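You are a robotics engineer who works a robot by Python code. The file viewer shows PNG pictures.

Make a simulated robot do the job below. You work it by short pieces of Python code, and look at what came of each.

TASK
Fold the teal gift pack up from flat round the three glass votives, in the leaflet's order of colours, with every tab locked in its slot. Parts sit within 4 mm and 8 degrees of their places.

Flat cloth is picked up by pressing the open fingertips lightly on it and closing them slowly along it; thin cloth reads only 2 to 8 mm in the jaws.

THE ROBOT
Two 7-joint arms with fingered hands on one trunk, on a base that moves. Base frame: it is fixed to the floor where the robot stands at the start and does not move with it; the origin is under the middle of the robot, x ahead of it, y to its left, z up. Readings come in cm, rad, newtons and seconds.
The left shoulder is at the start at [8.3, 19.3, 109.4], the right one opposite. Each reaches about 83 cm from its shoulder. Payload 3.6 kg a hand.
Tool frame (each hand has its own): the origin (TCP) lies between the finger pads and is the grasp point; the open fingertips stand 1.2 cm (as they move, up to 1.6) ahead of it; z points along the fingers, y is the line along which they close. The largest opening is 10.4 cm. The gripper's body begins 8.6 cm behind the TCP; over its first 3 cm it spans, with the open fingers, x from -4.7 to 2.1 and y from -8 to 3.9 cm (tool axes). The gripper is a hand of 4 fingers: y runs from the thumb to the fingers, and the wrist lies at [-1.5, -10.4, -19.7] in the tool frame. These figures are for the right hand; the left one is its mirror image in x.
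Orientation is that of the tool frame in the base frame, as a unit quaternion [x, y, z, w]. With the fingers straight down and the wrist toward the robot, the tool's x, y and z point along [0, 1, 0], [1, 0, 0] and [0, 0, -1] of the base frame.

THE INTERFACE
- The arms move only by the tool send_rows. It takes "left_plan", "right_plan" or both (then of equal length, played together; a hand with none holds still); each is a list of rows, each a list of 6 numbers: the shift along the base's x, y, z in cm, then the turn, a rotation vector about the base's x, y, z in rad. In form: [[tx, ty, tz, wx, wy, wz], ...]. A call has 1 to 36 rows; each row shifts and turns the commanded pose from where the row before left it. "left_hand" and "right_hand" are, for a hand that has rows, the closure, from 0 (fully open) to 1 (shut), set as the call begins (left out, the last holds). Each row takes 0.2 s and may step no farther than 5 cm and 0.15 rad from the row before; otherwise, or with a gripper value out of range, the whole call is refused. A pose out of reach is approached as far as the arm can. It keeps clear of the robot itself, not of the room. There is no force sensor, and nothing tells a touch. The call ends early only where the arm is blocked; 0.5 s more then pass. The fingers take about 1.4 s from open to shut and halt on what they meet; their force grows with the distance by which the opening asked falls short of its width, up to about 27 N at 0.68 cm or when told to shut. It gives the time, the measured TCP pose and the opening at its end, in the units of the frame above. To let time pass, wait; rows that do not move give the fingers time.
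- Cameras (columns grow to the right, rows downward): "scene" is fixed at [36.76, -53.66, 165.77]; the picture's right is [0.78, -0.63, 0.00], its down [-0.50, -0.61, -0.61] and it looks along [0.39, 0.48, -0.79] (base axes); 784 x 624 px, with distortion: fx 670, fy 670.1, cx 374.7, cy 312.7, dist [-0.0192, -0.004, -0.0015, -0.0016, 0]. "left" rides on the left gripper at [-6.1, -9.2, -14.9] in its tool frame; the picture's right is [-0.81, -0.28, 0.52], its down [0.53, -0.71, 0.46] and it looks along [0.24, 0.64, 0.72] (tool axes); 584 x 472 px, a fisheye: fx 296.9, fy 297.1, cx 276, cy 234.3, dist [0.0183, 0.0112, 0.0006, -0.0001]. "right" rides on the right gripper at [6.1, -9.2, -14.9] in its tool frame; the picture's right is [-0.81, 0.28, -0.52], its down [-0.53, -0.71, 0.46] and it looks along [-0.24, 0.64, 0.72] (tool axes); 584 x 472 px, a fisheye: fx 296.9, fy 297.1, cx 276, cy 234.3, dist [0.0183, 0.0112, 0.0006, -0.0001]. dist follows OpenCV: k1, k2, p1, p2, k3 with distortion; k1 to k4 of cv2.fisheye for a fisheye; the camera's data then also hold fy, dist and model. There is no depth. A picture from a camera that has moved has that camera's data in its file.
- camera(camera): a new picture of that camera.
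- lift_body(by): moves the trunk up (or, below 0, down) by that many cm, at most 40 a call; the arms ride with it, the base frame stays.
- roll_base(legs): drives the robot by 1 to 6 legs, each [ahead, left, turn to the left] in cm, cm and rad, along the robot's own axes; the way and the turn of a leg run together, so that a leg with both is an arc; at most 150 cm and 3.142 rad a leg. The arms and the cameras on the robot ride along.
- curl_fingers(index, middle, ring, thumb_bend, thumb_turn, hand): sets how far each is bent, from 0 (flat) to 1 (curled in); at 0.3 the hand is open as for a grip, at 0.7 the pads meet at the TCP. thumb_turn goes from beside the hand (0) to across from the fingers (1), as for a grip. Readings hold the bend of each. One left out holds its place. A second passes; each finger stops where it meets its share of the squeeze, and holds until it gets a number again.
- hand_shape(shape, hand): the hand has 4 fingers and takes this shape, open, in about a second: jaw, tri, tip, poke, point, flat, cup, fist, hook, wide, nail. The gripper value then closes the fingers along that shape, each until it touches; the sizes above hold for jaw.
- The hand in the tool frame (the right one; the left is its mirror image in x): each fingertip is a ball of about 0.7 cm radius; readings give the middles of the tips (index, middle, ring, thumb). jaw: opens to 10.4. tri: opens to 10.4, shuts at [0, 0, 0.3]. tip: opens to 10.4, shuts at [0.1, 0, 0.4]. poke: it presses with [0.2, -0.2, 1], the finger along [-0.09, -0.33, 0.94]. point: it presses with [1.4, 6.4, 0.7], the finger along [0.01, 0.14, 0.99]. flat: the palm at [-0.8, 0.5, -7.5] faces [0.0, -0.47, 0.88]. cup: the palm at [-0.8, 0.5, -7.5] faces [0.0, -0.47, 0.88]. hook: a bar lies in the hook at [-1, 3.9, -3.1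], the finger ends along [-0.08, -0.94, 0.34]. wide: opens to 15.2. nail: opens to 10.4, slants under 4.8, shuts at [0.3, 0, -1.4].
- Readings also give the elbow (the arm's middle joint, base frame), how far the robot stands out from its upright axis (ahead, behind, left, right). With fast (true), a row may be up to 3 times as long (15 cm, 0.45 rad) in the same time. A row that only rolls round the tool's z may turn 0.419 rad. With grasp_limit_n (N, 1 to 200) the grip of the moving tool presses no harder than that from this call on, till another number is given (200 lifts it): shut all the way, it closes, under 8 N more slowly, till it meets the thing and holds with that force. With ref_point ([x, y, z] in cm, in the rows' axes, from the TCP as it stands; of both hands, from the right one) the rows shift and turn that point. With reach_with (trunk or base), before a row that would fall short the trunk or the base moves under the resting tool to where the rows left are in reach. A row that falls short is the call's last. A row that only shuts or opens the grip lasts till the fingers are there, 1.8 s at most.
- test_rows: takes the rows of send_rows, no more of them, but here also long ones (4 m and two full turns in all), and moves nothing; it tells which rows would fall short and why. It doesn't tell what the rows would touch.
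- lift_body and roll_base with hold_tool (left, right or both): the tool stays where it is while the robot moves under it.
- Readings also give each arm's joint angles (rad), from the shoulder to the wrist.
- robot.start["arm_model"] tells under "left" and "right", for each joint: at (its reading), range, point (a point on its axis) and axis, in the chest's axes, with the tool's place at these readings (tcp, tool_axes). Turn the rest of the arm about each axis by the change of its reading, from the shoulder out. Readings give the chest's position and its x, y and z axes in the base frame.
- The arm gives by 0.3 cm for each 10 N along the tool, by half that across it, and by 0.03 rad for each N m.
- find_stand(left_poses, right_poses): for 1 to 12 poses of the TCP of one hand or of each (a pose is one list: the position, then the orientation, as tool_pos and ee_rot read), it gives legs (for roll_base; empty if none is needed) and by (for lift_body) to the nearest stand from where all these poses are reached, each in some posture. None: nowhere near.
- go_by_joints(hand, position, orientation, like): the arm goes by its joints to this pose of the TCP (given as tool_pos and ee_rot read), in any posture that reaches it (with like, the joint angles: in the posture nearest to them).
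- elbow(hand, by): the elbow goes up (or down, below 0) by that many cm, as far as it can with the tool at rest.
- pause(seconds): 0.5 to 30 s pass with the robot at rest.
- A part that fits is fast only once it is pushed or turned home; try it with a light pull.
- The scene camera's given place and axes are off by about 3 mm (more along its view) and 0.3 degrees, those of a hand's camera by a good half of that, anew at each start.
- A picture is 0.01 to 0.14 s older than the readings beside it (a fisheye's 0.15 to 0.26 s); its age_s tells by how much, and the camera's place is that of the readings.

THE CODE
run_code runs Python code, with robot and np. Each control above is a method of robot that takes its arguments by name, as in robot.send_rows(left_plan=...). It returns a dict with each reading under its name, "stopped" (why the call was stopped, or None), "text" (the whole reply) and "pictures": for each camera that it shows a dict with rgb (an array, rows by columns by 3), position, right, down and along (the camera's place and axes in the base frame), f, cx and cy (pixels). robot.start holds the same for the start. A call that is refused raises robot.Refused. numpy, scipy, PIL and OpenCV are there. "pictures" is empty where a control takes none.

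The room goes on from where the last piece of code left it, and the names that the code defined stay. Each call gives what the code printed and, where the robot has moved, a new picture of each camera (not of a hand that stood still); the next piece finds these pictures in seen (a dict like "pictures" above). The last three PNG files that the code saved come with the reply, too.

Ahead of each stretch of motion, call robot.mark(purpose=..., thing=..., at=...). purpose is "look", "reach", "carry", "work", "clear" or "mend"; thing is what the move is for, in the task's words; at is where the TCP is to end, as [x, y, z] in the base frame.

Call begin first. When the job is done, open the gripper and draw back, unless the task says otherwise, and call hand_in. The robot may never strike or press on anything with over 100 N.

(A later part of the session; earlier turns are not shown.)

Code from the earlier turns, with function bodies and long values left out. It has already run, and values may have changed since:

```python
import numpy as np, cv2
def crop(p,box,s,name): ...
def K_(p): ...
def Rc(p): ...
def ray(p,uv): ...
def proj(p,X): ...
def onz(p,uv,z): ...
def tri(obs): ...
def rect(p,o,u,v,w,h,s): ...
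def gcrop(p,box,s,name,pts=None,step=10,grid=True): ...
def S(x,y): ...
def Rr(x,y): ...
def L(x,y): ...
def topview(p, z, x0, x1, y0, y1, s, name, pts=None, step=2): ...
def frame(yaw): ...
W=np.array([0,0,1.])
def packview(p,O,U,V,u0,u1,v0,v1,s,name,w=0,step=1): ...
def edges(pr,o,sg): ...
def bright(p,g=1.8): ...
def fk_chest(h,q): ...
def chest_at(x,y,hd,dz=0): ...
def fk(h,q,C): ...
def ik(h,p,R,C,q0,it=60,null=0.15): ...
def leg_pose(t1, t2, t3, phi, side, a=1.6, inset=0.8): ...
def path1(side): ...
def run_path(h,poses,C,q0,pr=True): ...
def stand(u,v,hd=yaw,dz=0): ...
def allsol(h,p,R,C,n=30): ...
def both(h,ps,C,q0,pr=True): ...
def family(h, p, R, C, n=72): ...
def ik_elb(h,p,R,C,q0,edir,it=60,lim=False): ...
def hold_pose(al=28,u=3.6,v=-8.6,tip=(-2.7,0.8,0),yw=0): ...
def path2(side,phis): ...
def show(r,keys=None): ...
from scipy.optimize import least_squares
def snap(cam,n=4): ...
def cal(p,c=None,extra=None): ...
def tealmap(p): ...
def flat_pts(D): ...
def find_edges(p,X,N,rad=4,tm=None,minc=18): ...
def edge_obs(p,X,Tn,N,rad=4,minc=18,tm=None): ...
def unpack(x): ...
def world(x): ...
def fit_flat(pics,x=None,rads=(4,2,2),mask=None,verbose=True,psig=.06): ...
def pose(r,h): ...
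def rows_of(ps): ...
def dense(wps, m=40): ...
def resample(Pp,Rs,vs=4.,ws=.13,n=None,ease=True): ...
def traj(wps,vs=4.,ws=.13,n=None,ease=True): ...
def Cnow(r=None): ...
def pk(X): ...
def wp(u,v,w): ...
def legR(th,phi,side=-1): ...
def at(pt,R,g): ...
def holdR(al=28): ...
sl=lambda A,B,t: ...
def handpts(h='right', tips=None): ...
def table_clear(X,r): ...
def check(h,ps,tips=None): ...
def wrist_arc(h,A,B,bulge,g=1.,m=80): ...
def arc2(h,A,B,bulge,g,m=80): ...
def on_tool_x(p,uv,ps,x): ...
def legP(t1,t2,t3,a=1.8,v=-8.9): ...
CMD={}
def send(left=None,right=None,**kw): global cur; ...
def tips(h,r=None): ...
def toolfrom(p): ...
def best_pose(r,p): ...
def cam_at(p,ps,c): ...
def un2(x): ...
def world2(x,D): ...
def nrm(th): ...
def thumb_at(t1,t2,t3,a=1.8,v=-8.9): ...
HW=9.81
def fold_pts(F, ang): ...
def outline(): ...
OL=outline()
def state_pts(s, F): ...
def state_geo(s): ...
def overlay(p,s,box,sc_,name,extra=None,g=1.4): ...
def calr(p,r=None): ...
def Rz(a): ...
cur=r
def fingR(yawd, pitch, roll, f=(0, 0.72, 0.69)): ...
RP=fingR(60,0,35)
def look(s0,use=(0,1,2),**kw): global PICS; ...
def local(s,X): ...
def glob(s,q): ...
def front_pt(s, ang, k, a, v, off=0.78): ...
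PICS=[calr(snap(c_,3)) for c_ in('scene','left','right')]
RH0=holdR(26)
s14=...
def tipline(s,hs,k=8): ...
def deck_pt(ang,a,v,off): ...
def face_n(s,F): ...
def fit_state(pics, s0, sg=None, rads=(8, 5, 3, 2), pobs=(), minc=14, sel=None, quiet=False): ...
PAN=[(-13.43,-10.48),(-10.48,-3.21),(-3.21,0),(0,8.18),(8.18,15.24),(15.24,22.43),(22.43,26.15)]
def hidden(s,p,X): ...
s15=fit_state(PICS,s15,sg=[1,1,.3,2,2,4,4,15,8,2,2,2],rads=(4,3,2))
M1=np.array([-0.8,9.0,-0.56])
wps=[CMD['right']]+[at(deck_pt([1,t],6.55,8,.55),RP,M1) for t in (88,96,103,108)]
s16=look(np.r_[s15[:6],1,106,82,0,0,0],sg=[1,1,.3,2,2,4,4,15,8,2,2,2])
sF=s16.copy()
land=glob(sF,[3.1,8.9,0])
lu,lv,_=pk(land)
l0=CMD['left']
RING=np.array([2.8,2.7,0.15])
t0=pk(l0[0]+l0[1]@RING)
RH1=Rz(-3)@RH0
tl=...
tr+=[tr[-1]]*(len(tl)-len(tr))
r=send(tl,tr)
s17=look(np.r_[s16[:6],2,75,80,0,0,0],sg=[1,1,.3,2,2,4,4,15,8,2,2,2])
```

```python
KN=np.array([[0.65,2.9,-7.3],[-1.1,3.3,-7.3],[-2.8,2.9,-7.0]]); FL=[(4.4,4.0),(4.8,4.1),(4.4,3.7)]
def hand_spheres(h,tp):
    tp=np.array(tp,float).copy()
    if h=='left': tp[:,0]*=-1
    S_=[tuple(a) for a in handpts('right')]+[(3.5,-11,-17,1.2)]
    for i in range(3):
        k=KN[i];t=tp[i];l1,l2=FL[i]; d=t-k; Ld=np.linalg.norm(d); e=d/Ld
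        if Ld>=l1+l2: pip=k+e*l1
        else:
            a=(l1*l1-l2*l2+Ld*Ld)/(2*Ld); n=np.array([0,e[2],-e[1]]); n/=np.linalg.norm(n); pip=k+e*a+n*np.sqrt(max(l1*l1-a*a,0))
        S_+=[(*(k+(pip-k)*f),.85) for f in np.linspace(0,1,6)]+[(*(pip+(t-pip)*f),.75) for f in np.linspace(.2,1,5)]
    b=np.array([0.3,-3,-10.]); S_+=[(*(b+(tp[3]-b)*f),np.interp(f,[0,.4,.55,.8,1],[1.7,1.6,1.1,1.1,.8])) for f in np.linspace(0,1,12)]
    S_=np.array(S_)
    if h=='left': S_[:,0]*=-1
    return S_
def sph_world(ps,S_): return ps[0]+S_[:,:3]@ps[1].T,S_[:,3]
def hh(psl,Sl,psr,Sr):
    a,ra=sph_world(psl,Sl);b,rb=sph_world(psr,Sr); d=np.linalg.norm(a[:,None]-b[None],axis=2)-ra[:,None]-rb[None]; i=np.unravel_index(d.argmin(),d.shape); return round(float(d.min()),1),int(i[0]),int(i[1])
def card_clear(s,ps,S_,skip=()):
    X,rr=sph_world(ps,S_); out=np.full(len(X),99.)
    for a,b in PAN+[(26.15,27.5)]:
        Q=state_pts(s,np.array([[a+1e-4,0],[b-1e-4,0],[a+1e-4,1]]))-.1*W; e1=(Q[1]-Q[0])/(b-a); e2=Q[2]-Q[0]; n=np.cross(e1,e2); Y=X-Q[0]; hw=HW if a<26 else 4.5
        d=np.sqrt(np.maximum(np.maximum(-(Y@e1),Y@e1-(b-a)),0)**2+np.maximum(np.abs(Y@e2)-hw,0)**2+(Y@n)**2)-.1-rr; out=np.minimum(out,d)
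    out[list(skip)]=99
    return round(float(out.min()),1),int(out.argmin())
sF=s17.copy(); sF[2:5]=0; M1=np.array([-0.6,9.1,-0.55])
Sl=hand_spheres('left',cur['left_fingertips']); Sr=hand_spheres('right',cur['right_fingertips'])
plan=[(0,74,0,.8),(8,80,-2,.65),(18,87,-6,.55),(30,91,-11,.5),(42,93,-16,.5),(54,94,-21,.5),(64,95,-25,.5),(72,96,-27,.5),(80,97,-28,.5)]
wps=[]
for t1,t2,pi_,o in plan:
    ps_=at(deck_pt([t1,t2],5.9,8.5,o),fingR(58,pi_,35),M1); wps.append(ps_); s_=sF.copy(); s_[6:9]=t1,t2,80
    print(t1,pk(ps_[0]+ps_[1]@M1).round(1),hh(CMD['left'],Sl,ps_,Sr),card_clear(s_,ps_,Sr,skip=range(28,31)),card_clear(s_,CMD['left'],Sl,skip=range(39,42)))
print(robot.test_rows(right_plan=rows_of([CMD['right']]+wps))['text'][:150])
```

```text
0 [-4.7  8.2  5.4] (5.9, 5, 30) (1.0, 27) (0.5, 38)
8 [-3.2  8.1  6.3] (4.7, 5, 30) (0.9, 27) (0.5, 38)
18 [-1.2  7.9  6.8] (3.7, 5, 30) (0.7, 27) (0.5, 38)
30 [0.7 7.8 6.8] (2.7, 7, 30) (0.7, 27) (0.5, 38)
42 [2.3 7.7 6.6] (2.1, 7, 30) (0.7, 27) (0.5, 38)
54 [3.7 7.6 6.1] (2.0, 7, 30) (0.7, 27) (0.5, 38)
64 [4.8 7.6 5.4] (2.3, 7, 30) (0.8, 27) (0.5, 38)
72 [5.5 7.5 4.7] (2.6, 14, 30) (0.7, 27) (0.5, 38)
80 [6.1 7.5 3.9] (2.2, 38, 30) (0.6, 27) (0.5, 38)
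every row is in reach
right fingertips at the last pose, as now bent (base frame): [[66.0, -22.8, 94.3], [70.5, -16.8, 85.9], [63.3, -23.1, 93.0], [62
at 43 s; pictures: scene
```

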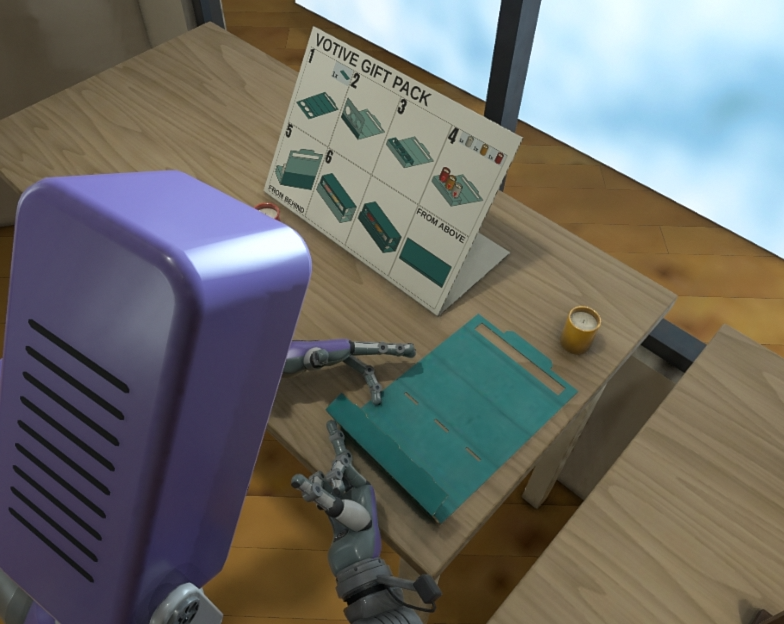

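```python
robot.mark(purpose='work',thing='teal gift pack: fold the front wall up',at=list(wps[6][0]))
r=send(None,[CMD['right']]+wps[:7]); print(pk(tips('left')[2]),pk(tips('right')[1])); show(r,['tips','bend'])
s18=look(np.r_[s17[:6],62,95,80,0,0,0],sg=[1,1,.3,2,2,4,10,10,8,2,2,2]); print(local(s18,tips('left')[2]),local(s18,tips('right')[1]))
def tabtip(s): return local(s,state_pts(s,np.array([[-13.62,0.]])))[0]
print(tabtip(s18))
overlay(PICS[0],s18,(330,340,540,540),5,'a.png',extra=np.r_[tips('left'),tips('right')])
```

```text
left pk [1.39 7.06 3.56] err [0.21 0.07 0.58] [ 0.    -0.016  0.003] q [ 0.54  0.72 -0.09  2.12  1.4  -0.81  0.63] w 16.65
right pk [ 0.41  6.83 13.4 ] err [0.15 0.15 0.11] [ 0.001 -0.005  0.003] q [ 0.91  0.33 -0.6   2.25 -2.33  1.01 -0.74] w 5.65
stopped None t 45.2
[3.984 8.007 0.856] [4.983 7.766 5.59 ]
left_bend [0.0, 0.0, 0.55, 0.07, 0.01]
left_fingertips [[-1.17, 9.78, -2.53], [1.12, 10.56, -1.94], [2.94, 2.5, 0.23], [-10.79, -4.31, -8.76]]
right_bend [0.95, 0.1, 0.95, 0.34, 0.97]
right_fingertips [[0.61, -1.21, -4.87], [-0.54, 9.07, -0.51], [-2.48, -1.55, -5.45], [0.07, -6.36, 0.0]]
[133, 62, 59] med 0.11 pos [ 0.41 -0.74 -0.1 ] rot [ 0.  -0.6 -3.4] H [59.4 91.1 80.  -0.2 -0.2 -0.1]
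[3.058 8.947 0.92 ] [4.116 8.77  5.644]
[ 6.693 -0.     3.918]
at 45 s; pictures: scene, right, a.png
```

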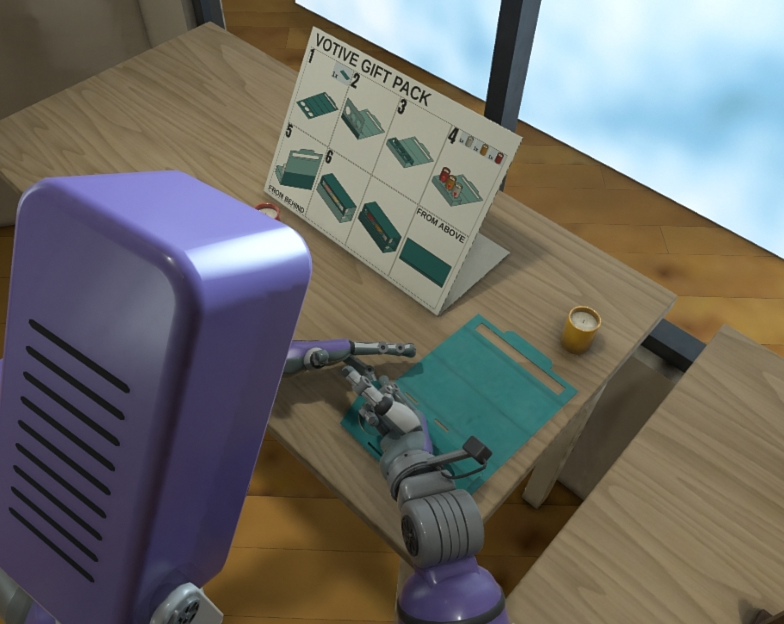

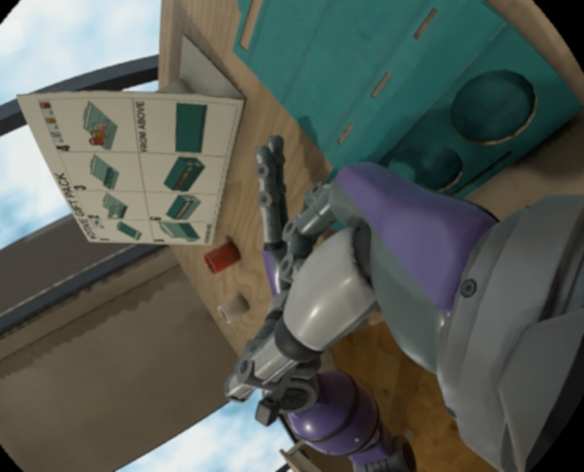

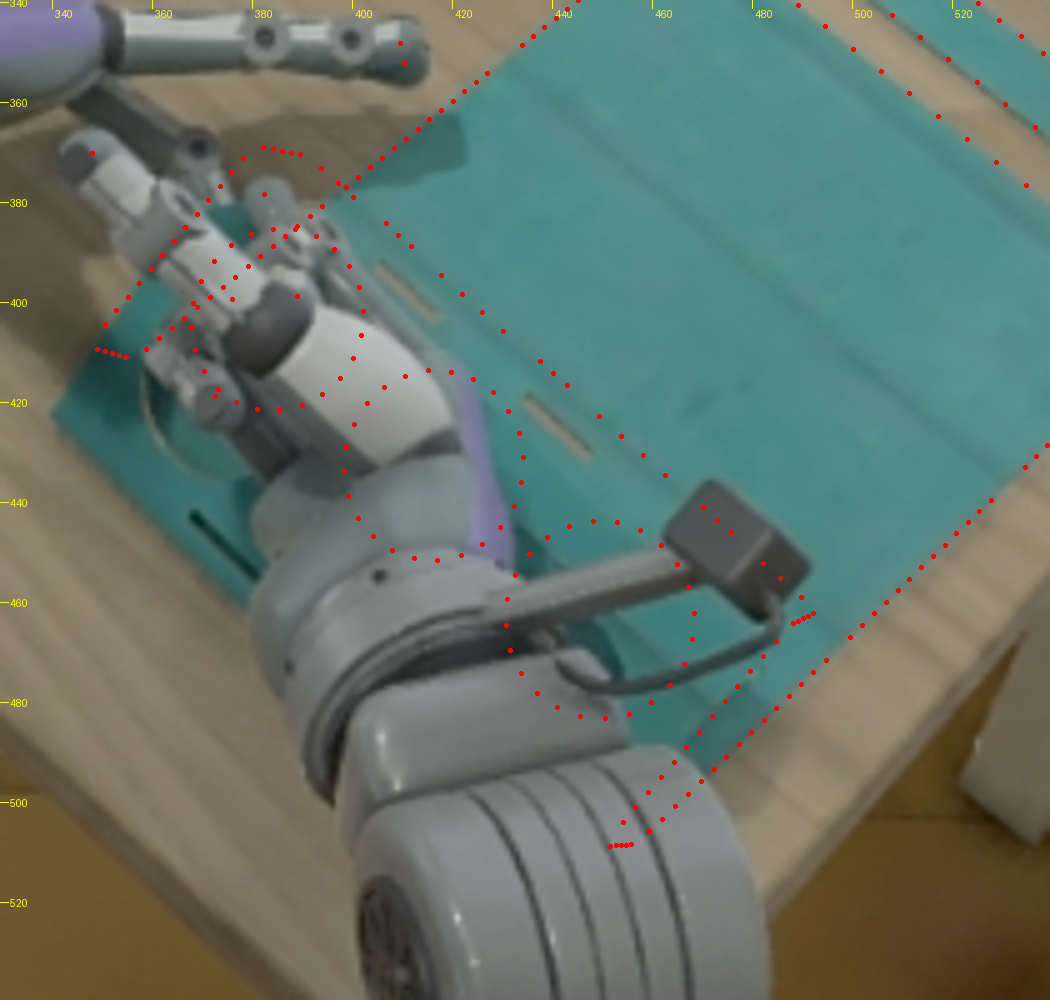

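```python
for t1,t2 in [(10,130),(20,125),(30,115),(40,105)]:
    s_=fit_state(PICS,np.r_[s17[:6],t1,t2,80,0,0,0],sg=[1,1,.3,2,2,4,15,15,8,2,2,2])
gcrop(bright(PICS[1],1.4),(180,180,480,420),4,'a.png',step=20)
```

```text
[149, 112, 94] med 0.19 pos [ 0.47 -0.74 -0.07] rot [ 0.1 -0.3 -3.4] H [ 13.9 123.1  78.1  -0.   -0.3  -0.1]
[156, 112, 90] med 0.19 pos [ 0.47 -0.73 -0.07] rot [ 0.1 -0.3 -3.4] H [ 14.  123.   67.1   0.   -0.4  -0. ]
[155, 112, 91] med 0.2 pos [ 0.47 -0.73 -0.08] rot [ 0.  -0.4 -3.4] H [ 14.5 122.6  67.4  -0.   -0.4  -0.1]
[150, 113, 95] med 0.2 pos [ 0.47 -0.73 -0.08] rot [ 0.1 -0.4 -3.4] H [ 14.7 122.4  59.8   0.   -0.4  -0.1]
at 45 s; pictures: a.png
```

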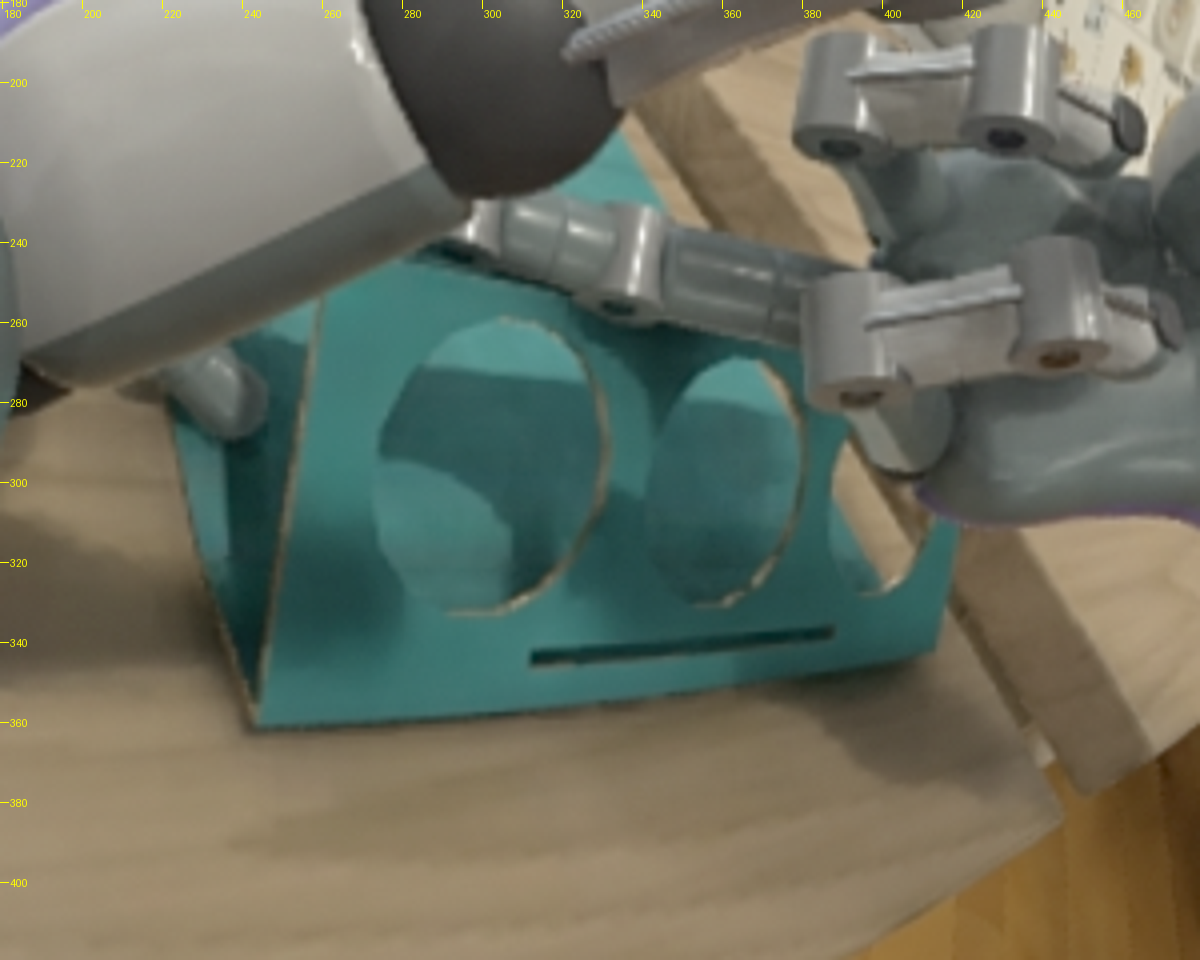

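```python
s18=fit_state(PICS,np.r_[s17[:6],14,123,80,0,0,0],sg=[1,1,.3,2,2,4,15,15,3,2,2,2],rads=(4,2))
tr=[CMD['right']]+[at(wp(*q),fingR(58,pi_,35),M1) for q,pi_ in (((3.7,7.6,6.5),-22),((1.8,7.7,7.3),-17),((-0.5,7.8,7.4),-12),((-3,7.9,6.9),-7),((-5.5,8,6.2),-3),((-8.5,8,5.3),0),((-11.5,8,3.8),0),((-13.6,8,1.6),0),((-14.3,8,-0.4),0),((-14.3,8,-1.2),0))]
l0=CMD['left']; RING=np.array([2.8,2.7,0.15]); t0=pk(l0[0]+l0[1]@RING); print(t0)
tl=[l0]*6+[at(wp(t0[0],t0[1],.55),l0[1],RING)]*3
for f in (.05,.17,.32,.47,.62,.77,.9,.97,1.0): tl.append(at(wp(t0[0]-9.0*f,t0[1]+.5*f,.55),Rz(3*f)@l0[1],RING))
tr+=[tr[-1]]*(len(tl)-len(tr))
tx=robot.test_rows(left_plan=rows_of(tl),right_plan=rows_of(tr))['text']; print(tx[:200]); print(np.abs(rows_of(tr)).max(0))
print([hh(a,Sl,b,Sr)[0] for a,b in zip(tl,tr)]); print(check('right',tr,np.array([[-2.8,2.9,-2.6],[0.6,2,-2.4],[-1.1,3.3,-7.3],M1])))
if tx.startswith('every'):
    robot.mark(purpose='mend',thing='teal gift pack: draw the front wall over the table edge',at=list(tl[-1][0]))
    r=send(tl,tr); print(pk(tips('left')[2]),pk(tips('right')[1])); show(r,['tips','bend'])
    s19=look(np.r_[-8,0,0,0,0,-1,2,84,80,0,0,0],sg=[1,1,.3,2,2,4,4,15,8,2,2,2],rads=(14,10,8,5,3,2)); print(local(s19,tips('left')[2]),local(s19,tips('right')[1]))
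```

```text
[149, 112, 88] med 0.18 pos [ 0.46 -0.73 -0.07] rot [ 0.1 -0.3 -3.4] H [ 13.3 123.7  77.7   0.   -0.3  -0. ]
[3.93 7.94 0.4 ]
every row is in reach
left fingertips at the last pose, as now bent (base frame): [[65.9, -15.6, 87.4], [66.7, -15.1, 85.0], [58.7, -17.1, 82.4], [51.8, -15.9, 98.8]]
right fingertips at the last pose
[3.11  0.752 2.2   0.079 0.037 0.   ]
[2.3, 2.0, 2.4, 3.5, 4.7, 6.0, 7.7, 9.9, 12.0, 12.9, 12.5, 11.6, 10.9, 10.2, 9.6, 8.4, 7.8, 7.6]
[(4.7, 11), (5.9, 11), (6.6, 11), (6.8, 11), (5.8, 6), (5.2, 10), (4.6, 11), (3.9, 11), (4.2, 11), (4.6, 11), (4.6, 11), (4.6, 11), (4.6, 11), (4.6, 11), (4.6, 11), (4.6, 11), (4.6, 11), (4.6, 11)]
left pk [-7.6   7.35  3.74] err [0.17 0.   0.61] [ 0.    -0.027 -0.004] q [ 0.1   0.75  0.13  2.41  1.35 -0.69  0.64] w 16.65
right pk [-20.09   4.44   4.81] err [ 0.33 -0.08  0.18] [-0.001  0.002  0.   ] q [ 0.44  0.74 -1.14  2.25 -2.33 -0.23 -1.27] w 5.65
stopped None t 48.8
[-4.07   8.409  0.955] [-13.88    7.969  -1.052]
left_bend [0.0, 0.0, 0.48, 0.07, 0.01]
left_fingertips [[-1.17, 9.78, -2.53], [1.12, 10.56, -1.94], [3.06, 3.45, 0.29], [-10.79, -4.31, -8.76]]
right_bend [0.95, 0.1, 0.95, 0.34, 0.97]
right_fingertips [[0.61, -1.21, -4.87], [-0.56, 9.21, -0.52], [-2.48, -1.55, -5.45], [0.07, -6.36, 0.0]]
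[194, 123, 80] med 0.17 pos [-3.68 -0.56 -0.01] rot [ 0.2 -0.5  0.9] H [ 2.2 47.6 79.8 -0.3 -0.7  0.2]
[-0.233  8.974  0.94 ] [-10.068   8.689  -0.976]
at 49 s; pictures: scene, right, left
```

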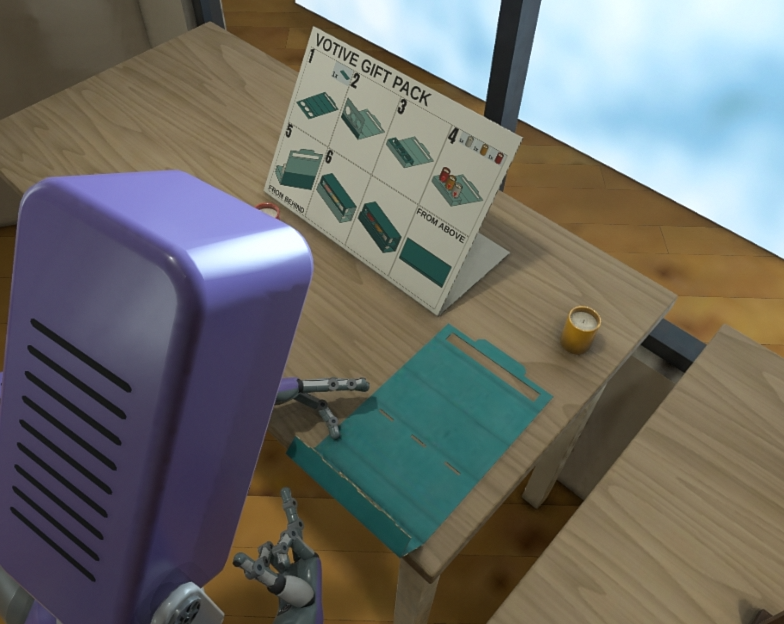

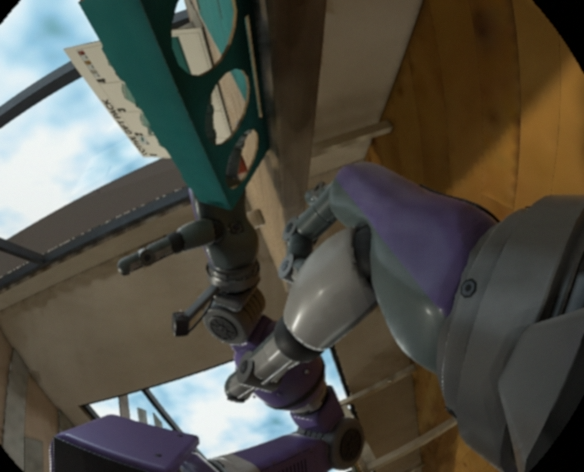

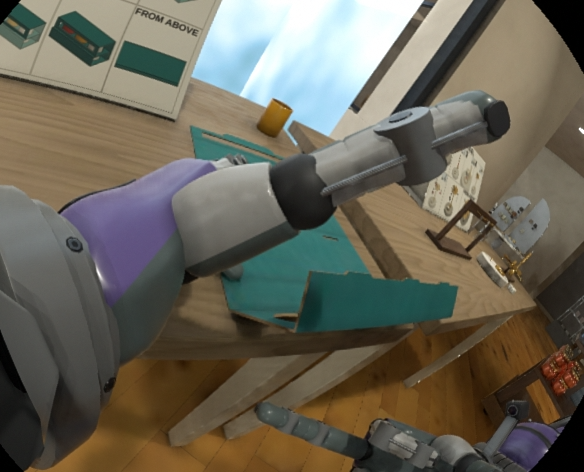

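```python
sF=s19.copy(); sF[2:5]=0; M1=np.array([-0.6,9.15,-0.55])
land=glob(sF,[4.0,8.9,0]); lu,lv,_=pk(land); l0=CMD['left']; RING=np.array([2.85,2.7,0.15]); t0=pk(l0[0]+l0[1]@RING); print(t0,lu,lv)
tl=traj([l0,at(wp(t0[0]+.2,t0[1],1.5),l0[1],RING),at(wp((t0[0]+lu)/2,lv,1.8),RH0,RING),at(wp(lu,lv,1.2),RH0,RING),at(wp(lu,lv,.38),RH0,RING)],n=7)
for yw,ro in [(55,60),(48,60),(55,70)]:
    plan=[(0,48,-4,1.6),(0,48,-4,.8),(15,60,-6,.4),(30,66,-8,.3),(45,68,-12,.2),(60,68,-16,.2),(75,68,-22,.2),(90,68,-27,.2),(105,68,-32,.2),(115,65,-34,.2)]
    wps=[];o_=[]
    for t1,t2,pi_,o in plan:
        ps_=at(deck_pt([t1,t2],1.9,8.3,o),fingR(yw,pi_,ro),M1); wps.append(ps_); s_=sF.copy(); s_[6:9]=t1,t2,80
        ps2=at(deck_pt([t1,t2],1.9,8.3,.8),fingR(yw,pi_,ro),M1)
        o_.append((hh(tl[-1],Sl,ps_,Sr)[0],card_clear(s_,ps2,Sr,skip=range(28,31)),card_clear(s_,tl[-1],Sl,skip=range(39,42))[0],check('right',[ps_],np.array([[-2.8,2.9,-2.6],[-1.1,3.3,-7.3],M1]))[0]))
    print(yw,ro,o_); print(robot.test_rows(right_plan=rows_of([CMD['right']]+wps))['text'][:150])
print(local(sF,[p+R@M1 for p,R in wps]).round(1))
```

```text
[-5.07   8.461  0.505] 0.17313735005987171 8.408478110763895
55 60 [(7.9, (0.9, 27), 0.6, (-0.1, 10)), (7.3, (0.9, 27), 0.6, (0.2, 10)), (6.5, (1.2, 27), 0.6, (1.8, 10)), (5.6, (1.3, 27), 0.6, (2.8, 10)), (4.8, (1.3, 27), 0.6, (3.4, 10)), (4.0, (1.3, 27), 0.6, (3.7, 10)), (3.3, (1.3, 27), 0.6, (3.7, 10)), (2.9, (1.3, 27), 0.6, (3.4, 10)), (2.0, (1.3, 27), 0.6, (2.8, 10)), (1.4, (1.2, 27), 0.6, (2.4, 10))]
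every row is in reach
right fingertips at the last pose, as now bent (base frame): [[57.8, -22.1, 93.4], [63.8, -17.3, 85.1], [55.7, -23.2, 91.5], [52
48 60 [(7.9, (1.1, 27), 0.6, (-0.1, 10)), (7.3, (1.1, 27), 0.6, (0.2, 10)), (6.6, (1.4, 27), 0.6, (1.8, 10)), (5.6, (1.5, 27), 0.6, (2.8, 10)), (4.8, (1.5, 27), 0.6, (3.4, 10)), (4.0, (1.5, 27), 0.6, (3.7, 10)), (3.3, (1.5, 27), 0.6, (3.7, 10)), (2.9, (1.4, 27), 0.6, (3.4, 10)), (2.0, (1.3, 27), 0.6, (2.8, 10)), (1.4, (1.2, 27), 0.6, (2.4, 10))]
every row is in reach
right fingertips at the last pose, as now bent (base frame): [[57.2, -21.3, 93.4], [63.8, -17.3, 85.1], [55.0, -22.2, 91.5], [52
55 70 [(7.9, (0.9, 27), 0.6, (-0.1, 10)), (7.3, (0.9, 27), 0.6, (0.2, 10)), (6.6, (1.1, 27), 0.6, (1.8, 10)), (5.6, (1.2, 27), 0.6, (2.8, 10)), (4.8, (1.3, 27), 0.6, (3.4, 10)), (4.0, (1.3, 27), 0.6, (3.7, 10)), (3.3, (1.3, 27), 0.6, (3.7, 10)), (2.9, (1.3, 27), 0.6, (3.4, 10)), (2.0, (1.3, 27), 0.6, (2.8, 10)), (1.4, (1.2, 27), 0.6, (2.4, 10))]
every row is in reach
right fingertips at the last pose, as now bent (base frame): [[57.2, -22.1, 93.0], [63.8, -17.3, 85.2], [55.5, -23.6, 90.9], [51
[[-5.7  8.3  0.3]
 [-5.1  8.3  0.8]
 [-4.   8.3  2.5]
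 [-2.9  8.3  3.5]
 [-1.7  8.3  4. ]
 [-0.6  8.3  4.3]
 [ 0.6  8.3  4.3]
 [ 1.7  8.3  4. ]
 [ 2.7  8.3  3.5]
 [ 3.3  8.3  3. ]]
at 49 s; pictures: scene
```

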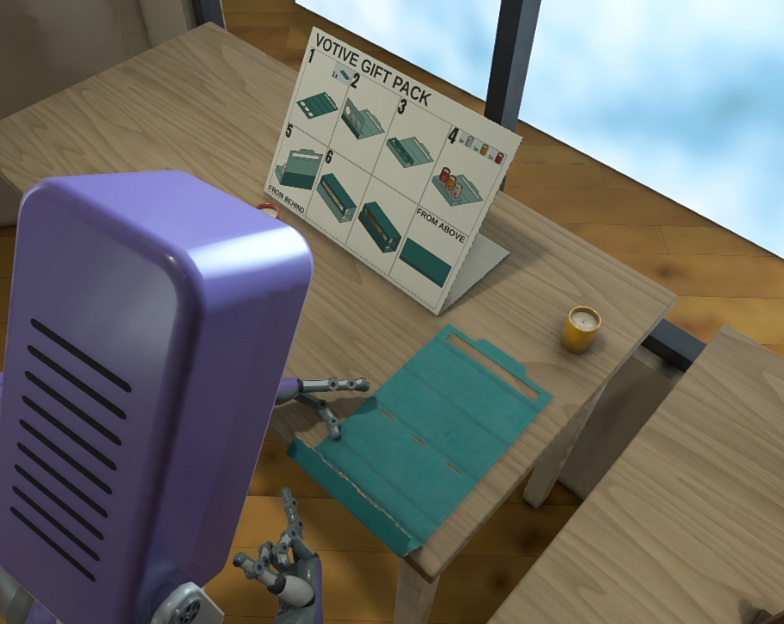

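```python
YW,RO=52,60
def pushpose(t1,t2,pi_,o,a=2.0): return at(deck_pt([t1,t2],a,8.3,o),fingR(YW,pi_,RO),M1)
tr=traj([CMD['right'],at(glob(sF,[-8,8.4,0.6]),fingR(YW+3,-2,RO-8),M1),at(glob(sF,[-6.0,8.3,1.0]),fingR(YW,-4,RO),M1)],n=7)
robot.mark(purpose='reach',thing='teal gift pack: front wall crease',at=list(tr[-1][0]))
r=send(tl,tr)
s20=look(s19,sg=[1,1,.3,2,2,4,4,8,8,2,2,2],rads=(5,3,2)); print(local(s20,tips('left')[2]),local(s20,tips('right')[1]))
sF=s20.copy(); sF[2:5]=0
wps=[CMD['right'],at(glob(sF,[-5.2,8.3,1.05]),fingR(YW,-4,RO),M1),pushpose(7,54,-5,.6),pushpose(15,60,-6,.45),pushpose(30,66,-8,.3),pushpose(45,68,-12,.2)]
robot.mark(purpose='work',thing='teal gift pack: fold the front wall up',at=list(wps[-1][0]))
r=send(None,wps); show(r,['tips'])
PICS=[calr(snap(c_,3)) for c_ in('scene','left','right')]
for t1,t2 in [(20,90),(32,78),(44,66)]:
    s21=fit_state(PICS,np.r_[s20[:6],t1,t2,80,0,0,0],sg=[1,1,.3,2,2,4,15,15,3,2,2,2])
print(local(s21,tips('left')[2]),local(s21,tips('right')[1]))
overlay(PICS[1],s21,(180,180,480,420),4,'a.png',extra=np.r_[tips('left'),tips('right')])
```

```text
left pk [-2.51  7.28  3.78] err [ 0.01 -0.02  0.77] [-0.003 -0.02   0.001] q [ 0.34  0.75  0.    2.28  1.32 -0.73  0.7 ] w 16.65
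right pk [-17.59   6.33   5.26] err [ 0.24 -0.04 -0.05] [-0.001  0.003  0.001] q [ 0.26  0.56 -0.82  2.35 -2.51  0.16 -1.55] w 5.65
stopped None t 51.2
[189, 141, 51] med 0.22 pos [-4.05 -0.45  0.01] rot [ 0.1 -0.2  2.4] H [ 0.5 50.  79.4 -0.1 -0.7  0.9]
[4.484 8.638 0.702] [-5.135  8.316  0.937]
left pk [-2.53  7.3   3.78] err [-0.    0.    0.77] [-0.001 -0.024  0.002] q [ 0.34  0.75  0.    2.28  1.32 -0.74  0.71] w 16.65
right pk [-13.58   6.97   9.58] err [ 0.08 -0.04  0.37] [ 0.001  0.005 -0.   ] q [ 0.3   0.33 -0.63  2.49 -2.57  0.7  -1.43] w 5.65
stopped None t 52.6
left_fingertips [[-1.17, 9.78, -2.53], [1.12, 10.56, -1.94], [3.24, 2.53, 0.36], [-10.79, -4.31, -8.76]]
right_fingertips [[0.61, -1.21, -4.87], [-0.74, 8.9, -0.35], [-2.48, -1.55, -5.45], [0.07, -6.36, 0.0]]
[184, 154, 90] med 0.25 pos [-4.08 -0.45 -0.02] rot [-0.  -0.6  2.2] H [24.  97.1 80.7 -0.9 -0.3  2.2]
[184, 127, 75] med 0.24 pos [-4.08 -0.44 -0.02] rot [ 0.1 -0.5  2.2] H [24.3 96.7 56.9 -0.4 -1.1  2.2]
[183, 123, 73] med 0.25 pos [-4.07 -0.44 -0.03] rot [ 0.1 -0.7  2.2] H [24.4 96.5 40.2 -0.6 -1.   1.5]
[4.486 8.666 0.732] [-1.845  8.454  4.54 ]
at 53 s; pictures: scene, right, left, a.png
```

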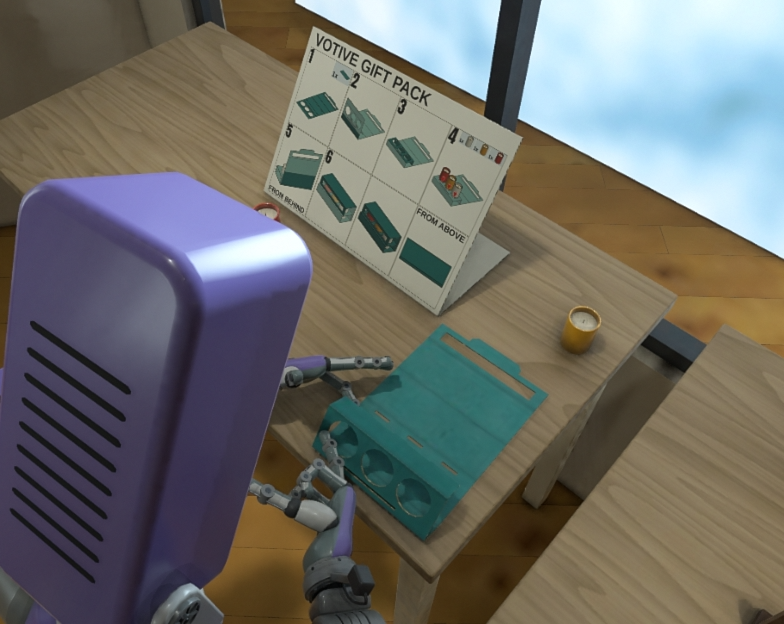

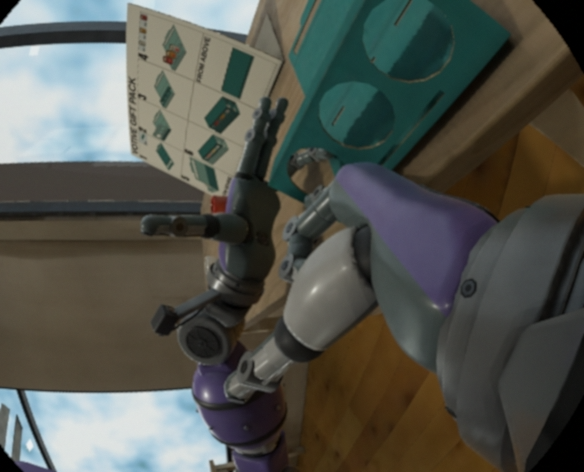

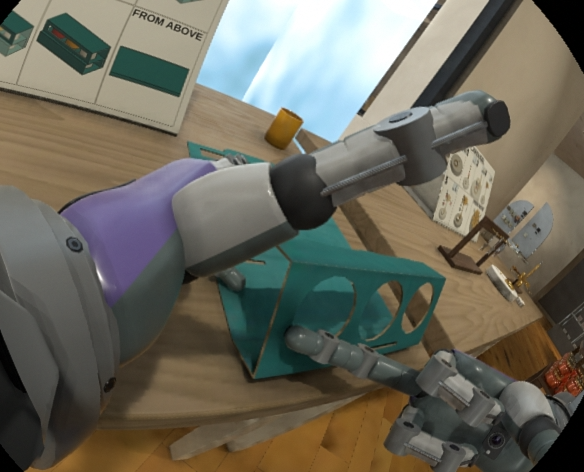

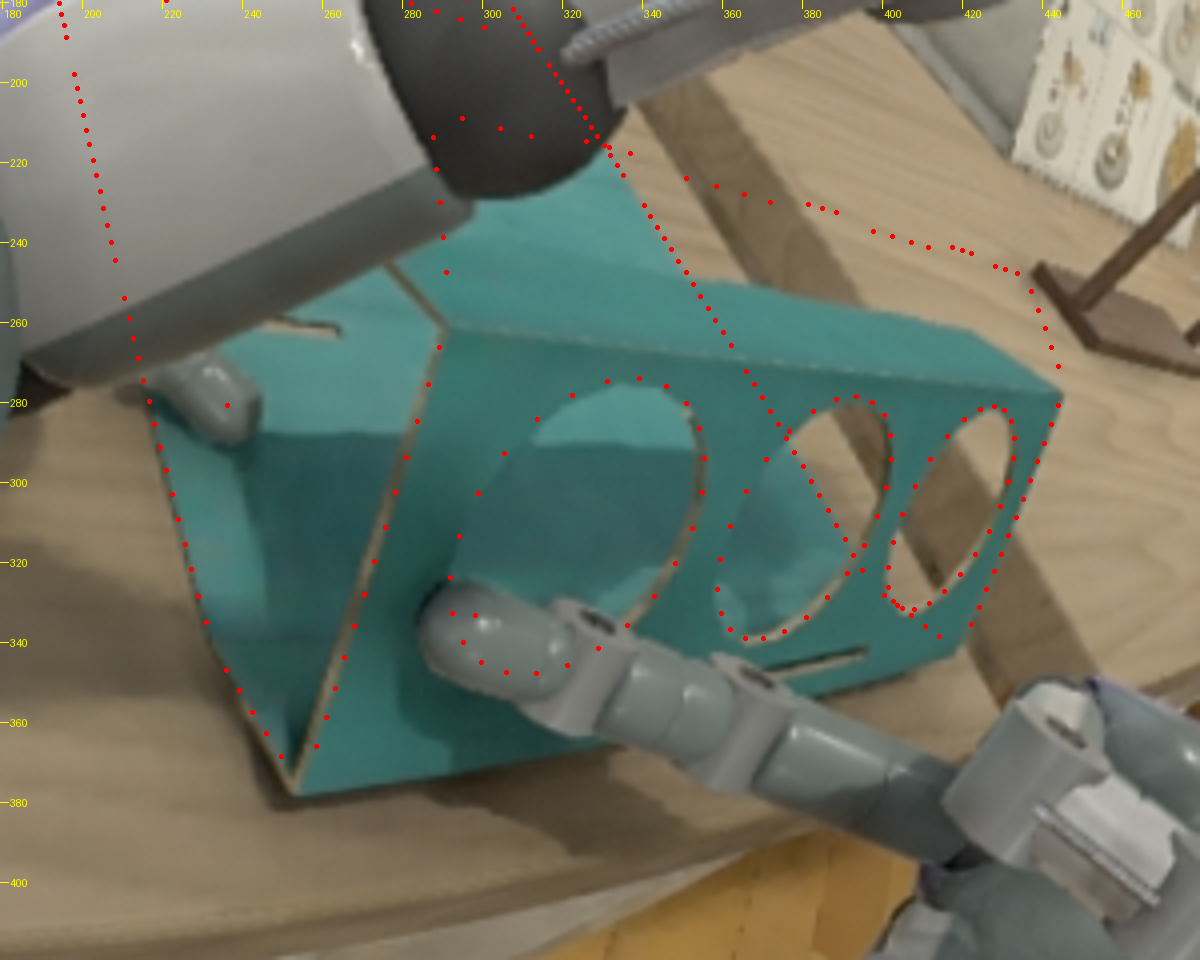

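```python
s21=fit_state(PICS,np.r_[s20[:6],24,97,80,0,0,0],sg=[1,1,.3,2,2,4,15,15,3,2,2,2],rads=(3,2))
sF=s21.copy(); sF[2:5]=0; M1=np.array([-0.72,8.95,-0.4])
def pp(t1,t2,pi_,o,a,v=8.9): return at(deck_pt([t1,t2],a,v,o),fingR(YW,pi_,RO),M1)
wps=[CMD['right'],pp(24,104,-14,.4,3.3,8.8),pp(24,111,-16,.4,3.3),pp(24,116,-17,.4,3.3)]
print(local(sF,[p+R@M1 for p,R in wps]).round(1))
robot.mark(purpose='mend',thing='teal gift pack: reset the deck crease',at=list(wps[-1][0]))
r=send(None,wps)
s22=look(np.r_[s21[:6],22,116,80,0,0,0],sg=[1,1,.3,2,2,4,10,10,3,2,2,2]); print(local(s22,tips('left')[2]),local(s22,tips('right')[1]))
```

```text
[184, 152, 89] med 0.25 pos [-4.07 -0.45 -0.01] rot [-0.  -0.5  2.2] H [23.8 97.2 80.7 -0.8 -0.3  2.2]
[[-1.9  8.4  4.1]
 [-1.2  8.8  4.1]
 [-0.9  8.9  3.9]
 [-0.7  8.9  3.7]]
left pk [-2.53  7.3   3.78] err [-0.    0.    0.77] [-0.001 -0.024  0.002] q [ 0.34  0.75  0.    2.28  1.32 -0.74  0.71] w 16.65
right pk [-12.18   7.7    9.38] err [-0.02 -0.19  0.21] [-0.002 -0.002  0.   ] q [ 0.37  0.25 -0.63  2.5  -2.63  0.88 -1.36] w 5.65
stopped None t 53.5
[206, 126, 98] med 0.33 pos [-4.   -0.48 -0.04] rot [-0.3  0.1  2.3] H [ 22.1 118.2  75.7   0.2  -1.2   2. ]
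[4.428 8.691 0.854] [-0.782  8.759  4.274]
at 54 s; pictures: scene, right
```

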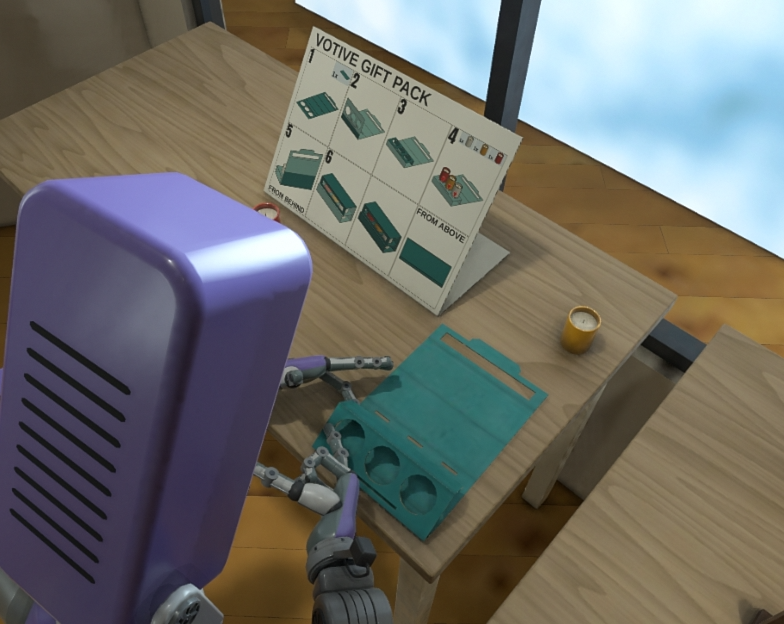

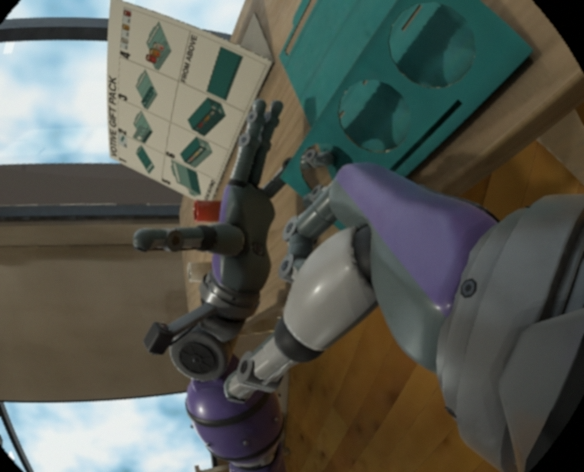

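```python
sF=s22.copy(); sF[2:5]=0; M1=np.array([-0.6,9.15,-0.55]); RP=fingR(56,0,45)
tr=[CMD['right']]+[at(glob(sF,q),fingR(yw,pi_,ro),M1) for q,yw,pi_,ro in (((-1.6,8.8,4.1),52,-14,60),((-3,8.8,4.0),53,-11,58),((-4.7,8.7,3.7),54,-8,55),((-6.6,8.6,2.9),55,-4,51),((-8.5,8.5,1.6),56,-1,48),((-9.8,8.4,0),56,0,45),((-10.3,8.4,-1.0),56,0,45),((-10.3,8.4,-1.3),56,0,45))]
l0=CMD['left']; RING=np.array([2.9,2.6,0.15]); t0=local(sF,l0[0]+l0[1]@RING); print(t0)
RH2=Rz(-20)@holdR(27)
tl=[l0]*5+traj([l0,at(glob(sF,[t0[0]-.2,8.8,1.6]),RH0,RING),at(glob(sF,[0.5,8.6,1.7]),Rz(-13)@holdR(27),RING),at(glob(sF,[-2.3,8.5,1.6]),RH2,RING)],n=7,ease=False)[1:]
tl+=[at(glob(sF,[u_,8.5,1.55]),RH2,RING) for u_ in (-3.2,-4.2,-5.1,-5.7,-5.9)]
tr+=[tr[-1]]*(len(tl)-len(tr))
s_=sF.copy(); s_[6:9]=5,80,80
print([card_clear(s_,a,Sl,skip=range(39,42)) for a in tl[5:12]]); print([hh(a,Sl,b,Sr)[0] for a,b in zip(tl,tr)])
tx=robot.test_rows(left_plan=rows_of(tl),right_plan=rows_of(tr))['text']; print(tx[:200])
if tx.startswith('every'):
    robot.mark(purpose='mend',thing='teal gift pack: draw the front wall over the table edge',at=list(tl[-1][0]))
    r=send(tl,tr); show(r,['tips'])
    PICS=[calr(snap(c_,3)) for c_ in('scene','left','right')]
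    for du,dv,yw in [(-6.3,0,8),(-7.2,-.4,3)]:
        s23=fit_state(PICS,np.r_[du,dv,0,0,0,yw,4,80,80,0,0,0],sg=[1,1,.3,2,2,6,4,10,4,2,2,2],rads=(16,12,8,5,3,2))
    print(local(s23,tips('left')[2]),local(s23,tips('right')[1]),pk(glob(s23,[0,8.3,0])))
```

```text
[4.434 8.735 0.335]
[(1.7, 38), (1.7, 38), (1.7, 38), (1.8, 38), (1.5, 7), (1.0, 7), (0.7, 7)]
[4.1, 4.5, 5.4, 6.6, 7.6, 9.7, 11.3, 11.4, 10.4, 9.3, 8.1, 6.8, 5.9, 5.0, 4.2, 3.7, 3.5]
every row is in reach
left fingertips at the last pose, as now bent (base frame): [[61.0, -19.5, 88.5], [61.9, -19.2, 86.2], [53.8, -18.4, 83.3], [47.6, -15.2, 99.9]]
right fingertips at the last pose
left pk [-13.2    7.34   4.29] err [-0.11 -0.21  0.09] [ 0.003 -0.011  0.003] q [ 0.11  0.83  0.19  2.37  1.75 -0.93  0.3 ] w 16.65
right pk [-21.53   4.61   3.97] err [ 0.18 -0.14  0.09] [-0.004 -0.002 -0.002] q [ 0.41  0.75 -1.15  2.26 -2.28 -0.24 -1.53] w 5.65
stopped None t 57.2
left_fingertips [[-1.17, 9.78, -2.53], [1.12, 10.56, -1.94], [4.03, 2.66, 0.58], [-10.79, -4.31, -8.76]]
right_fingertips [[0.61, -1.21, -4.87], [-0.46, 9.19, -0.6], [-2.48, -1.55, -5.45], [0.07, -6.36, 0.0]]
[142, 111, 42] med 0.2 pos [-7.57 -0.5   0.35] rot [ -1.4 -17.8  11.6] H [ 7.8 96.6 63.5 -0.  -1.4 -0.8]
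[92, 63, 40] med 0.19 pos [-5.05  0.05  1.2 ] rot [ -1.4 -17.6  11.7] H [ 3.1 80.5 83.7 -0.2 -0.6 -1.6]
[-3.485  8.51   0.802] [-7.909  8.968  0.504] [-6.671  8.182  0.755]
at 57 s; pictures: scene, right, left
```

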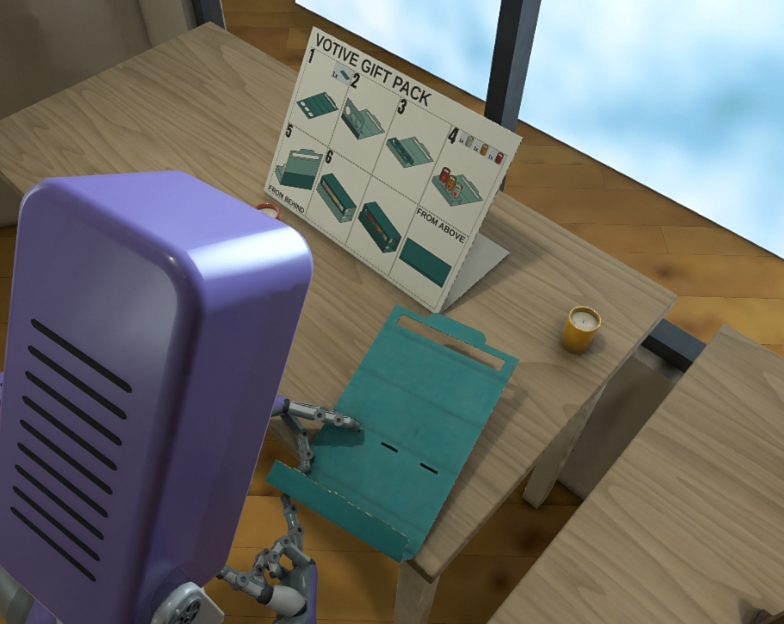

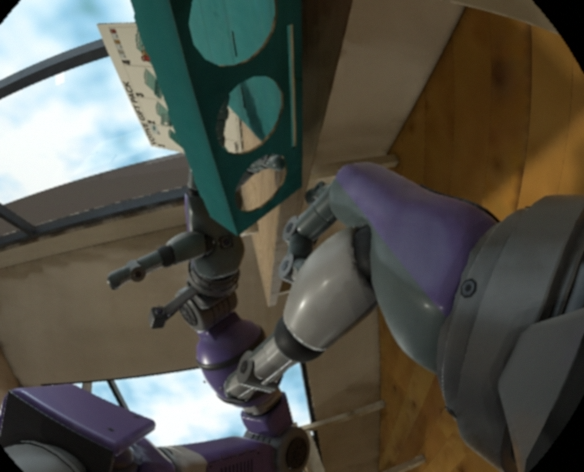

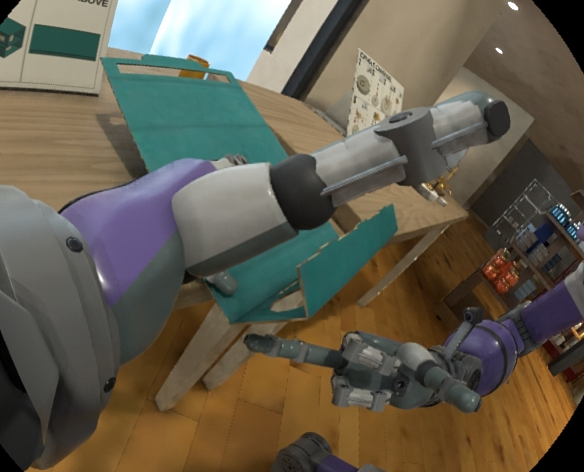

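```python
s23=fit_state(PICS,np.r_[-7.5,-.5,.35,-1.4,-17.8,11.6,6,80,80,0,0,0],sg=[1.5,1.5,1,5,6,6,8,10,4,2,2,2],rads=(16,12,8,5,3,2))
print(local(s23,tips('left')[2]),pk(tips('left')[2]),local(s23,tips('right')[1])); print(pk(glob(s23,[[0,9.8,0],[0,-9.8,0],[26,9.8,0],[26,-9.8,0]])))
overlay(PICS[0],s23,(260,290,540,580),4,'a.png',extra=np.r_[tips('left'),tips('right')]); overlay(PICS[1],s23,(180,170,420,360),5,'b.png',extra=np.r_[tips('left'),tips('right')]); show(cur,['left_b'])
```

```text
[172, 162, 90] med 0.22 pos [-7.57 -0.48  0.42] rot [ -1.4 -17.3  11.6] H [ 3.2 75.9 80.4  0.6 -1.6 -1. ]
[-0.8    8.501  0.783] [-10.206   7.676   0.47 ] [-5.223  8.957  0.463]
[[ -9.478   9.115  -0.114]
 [ -5.664 -10.081   0.952]
 [ 14.818  14.365   7.512]
 [ 18.632  -4.831   8.577]]
left_bend [0.0, 0.0, 0.51, 0.07, 0.01]
at 57 s; pictures: a.png, b.png
```

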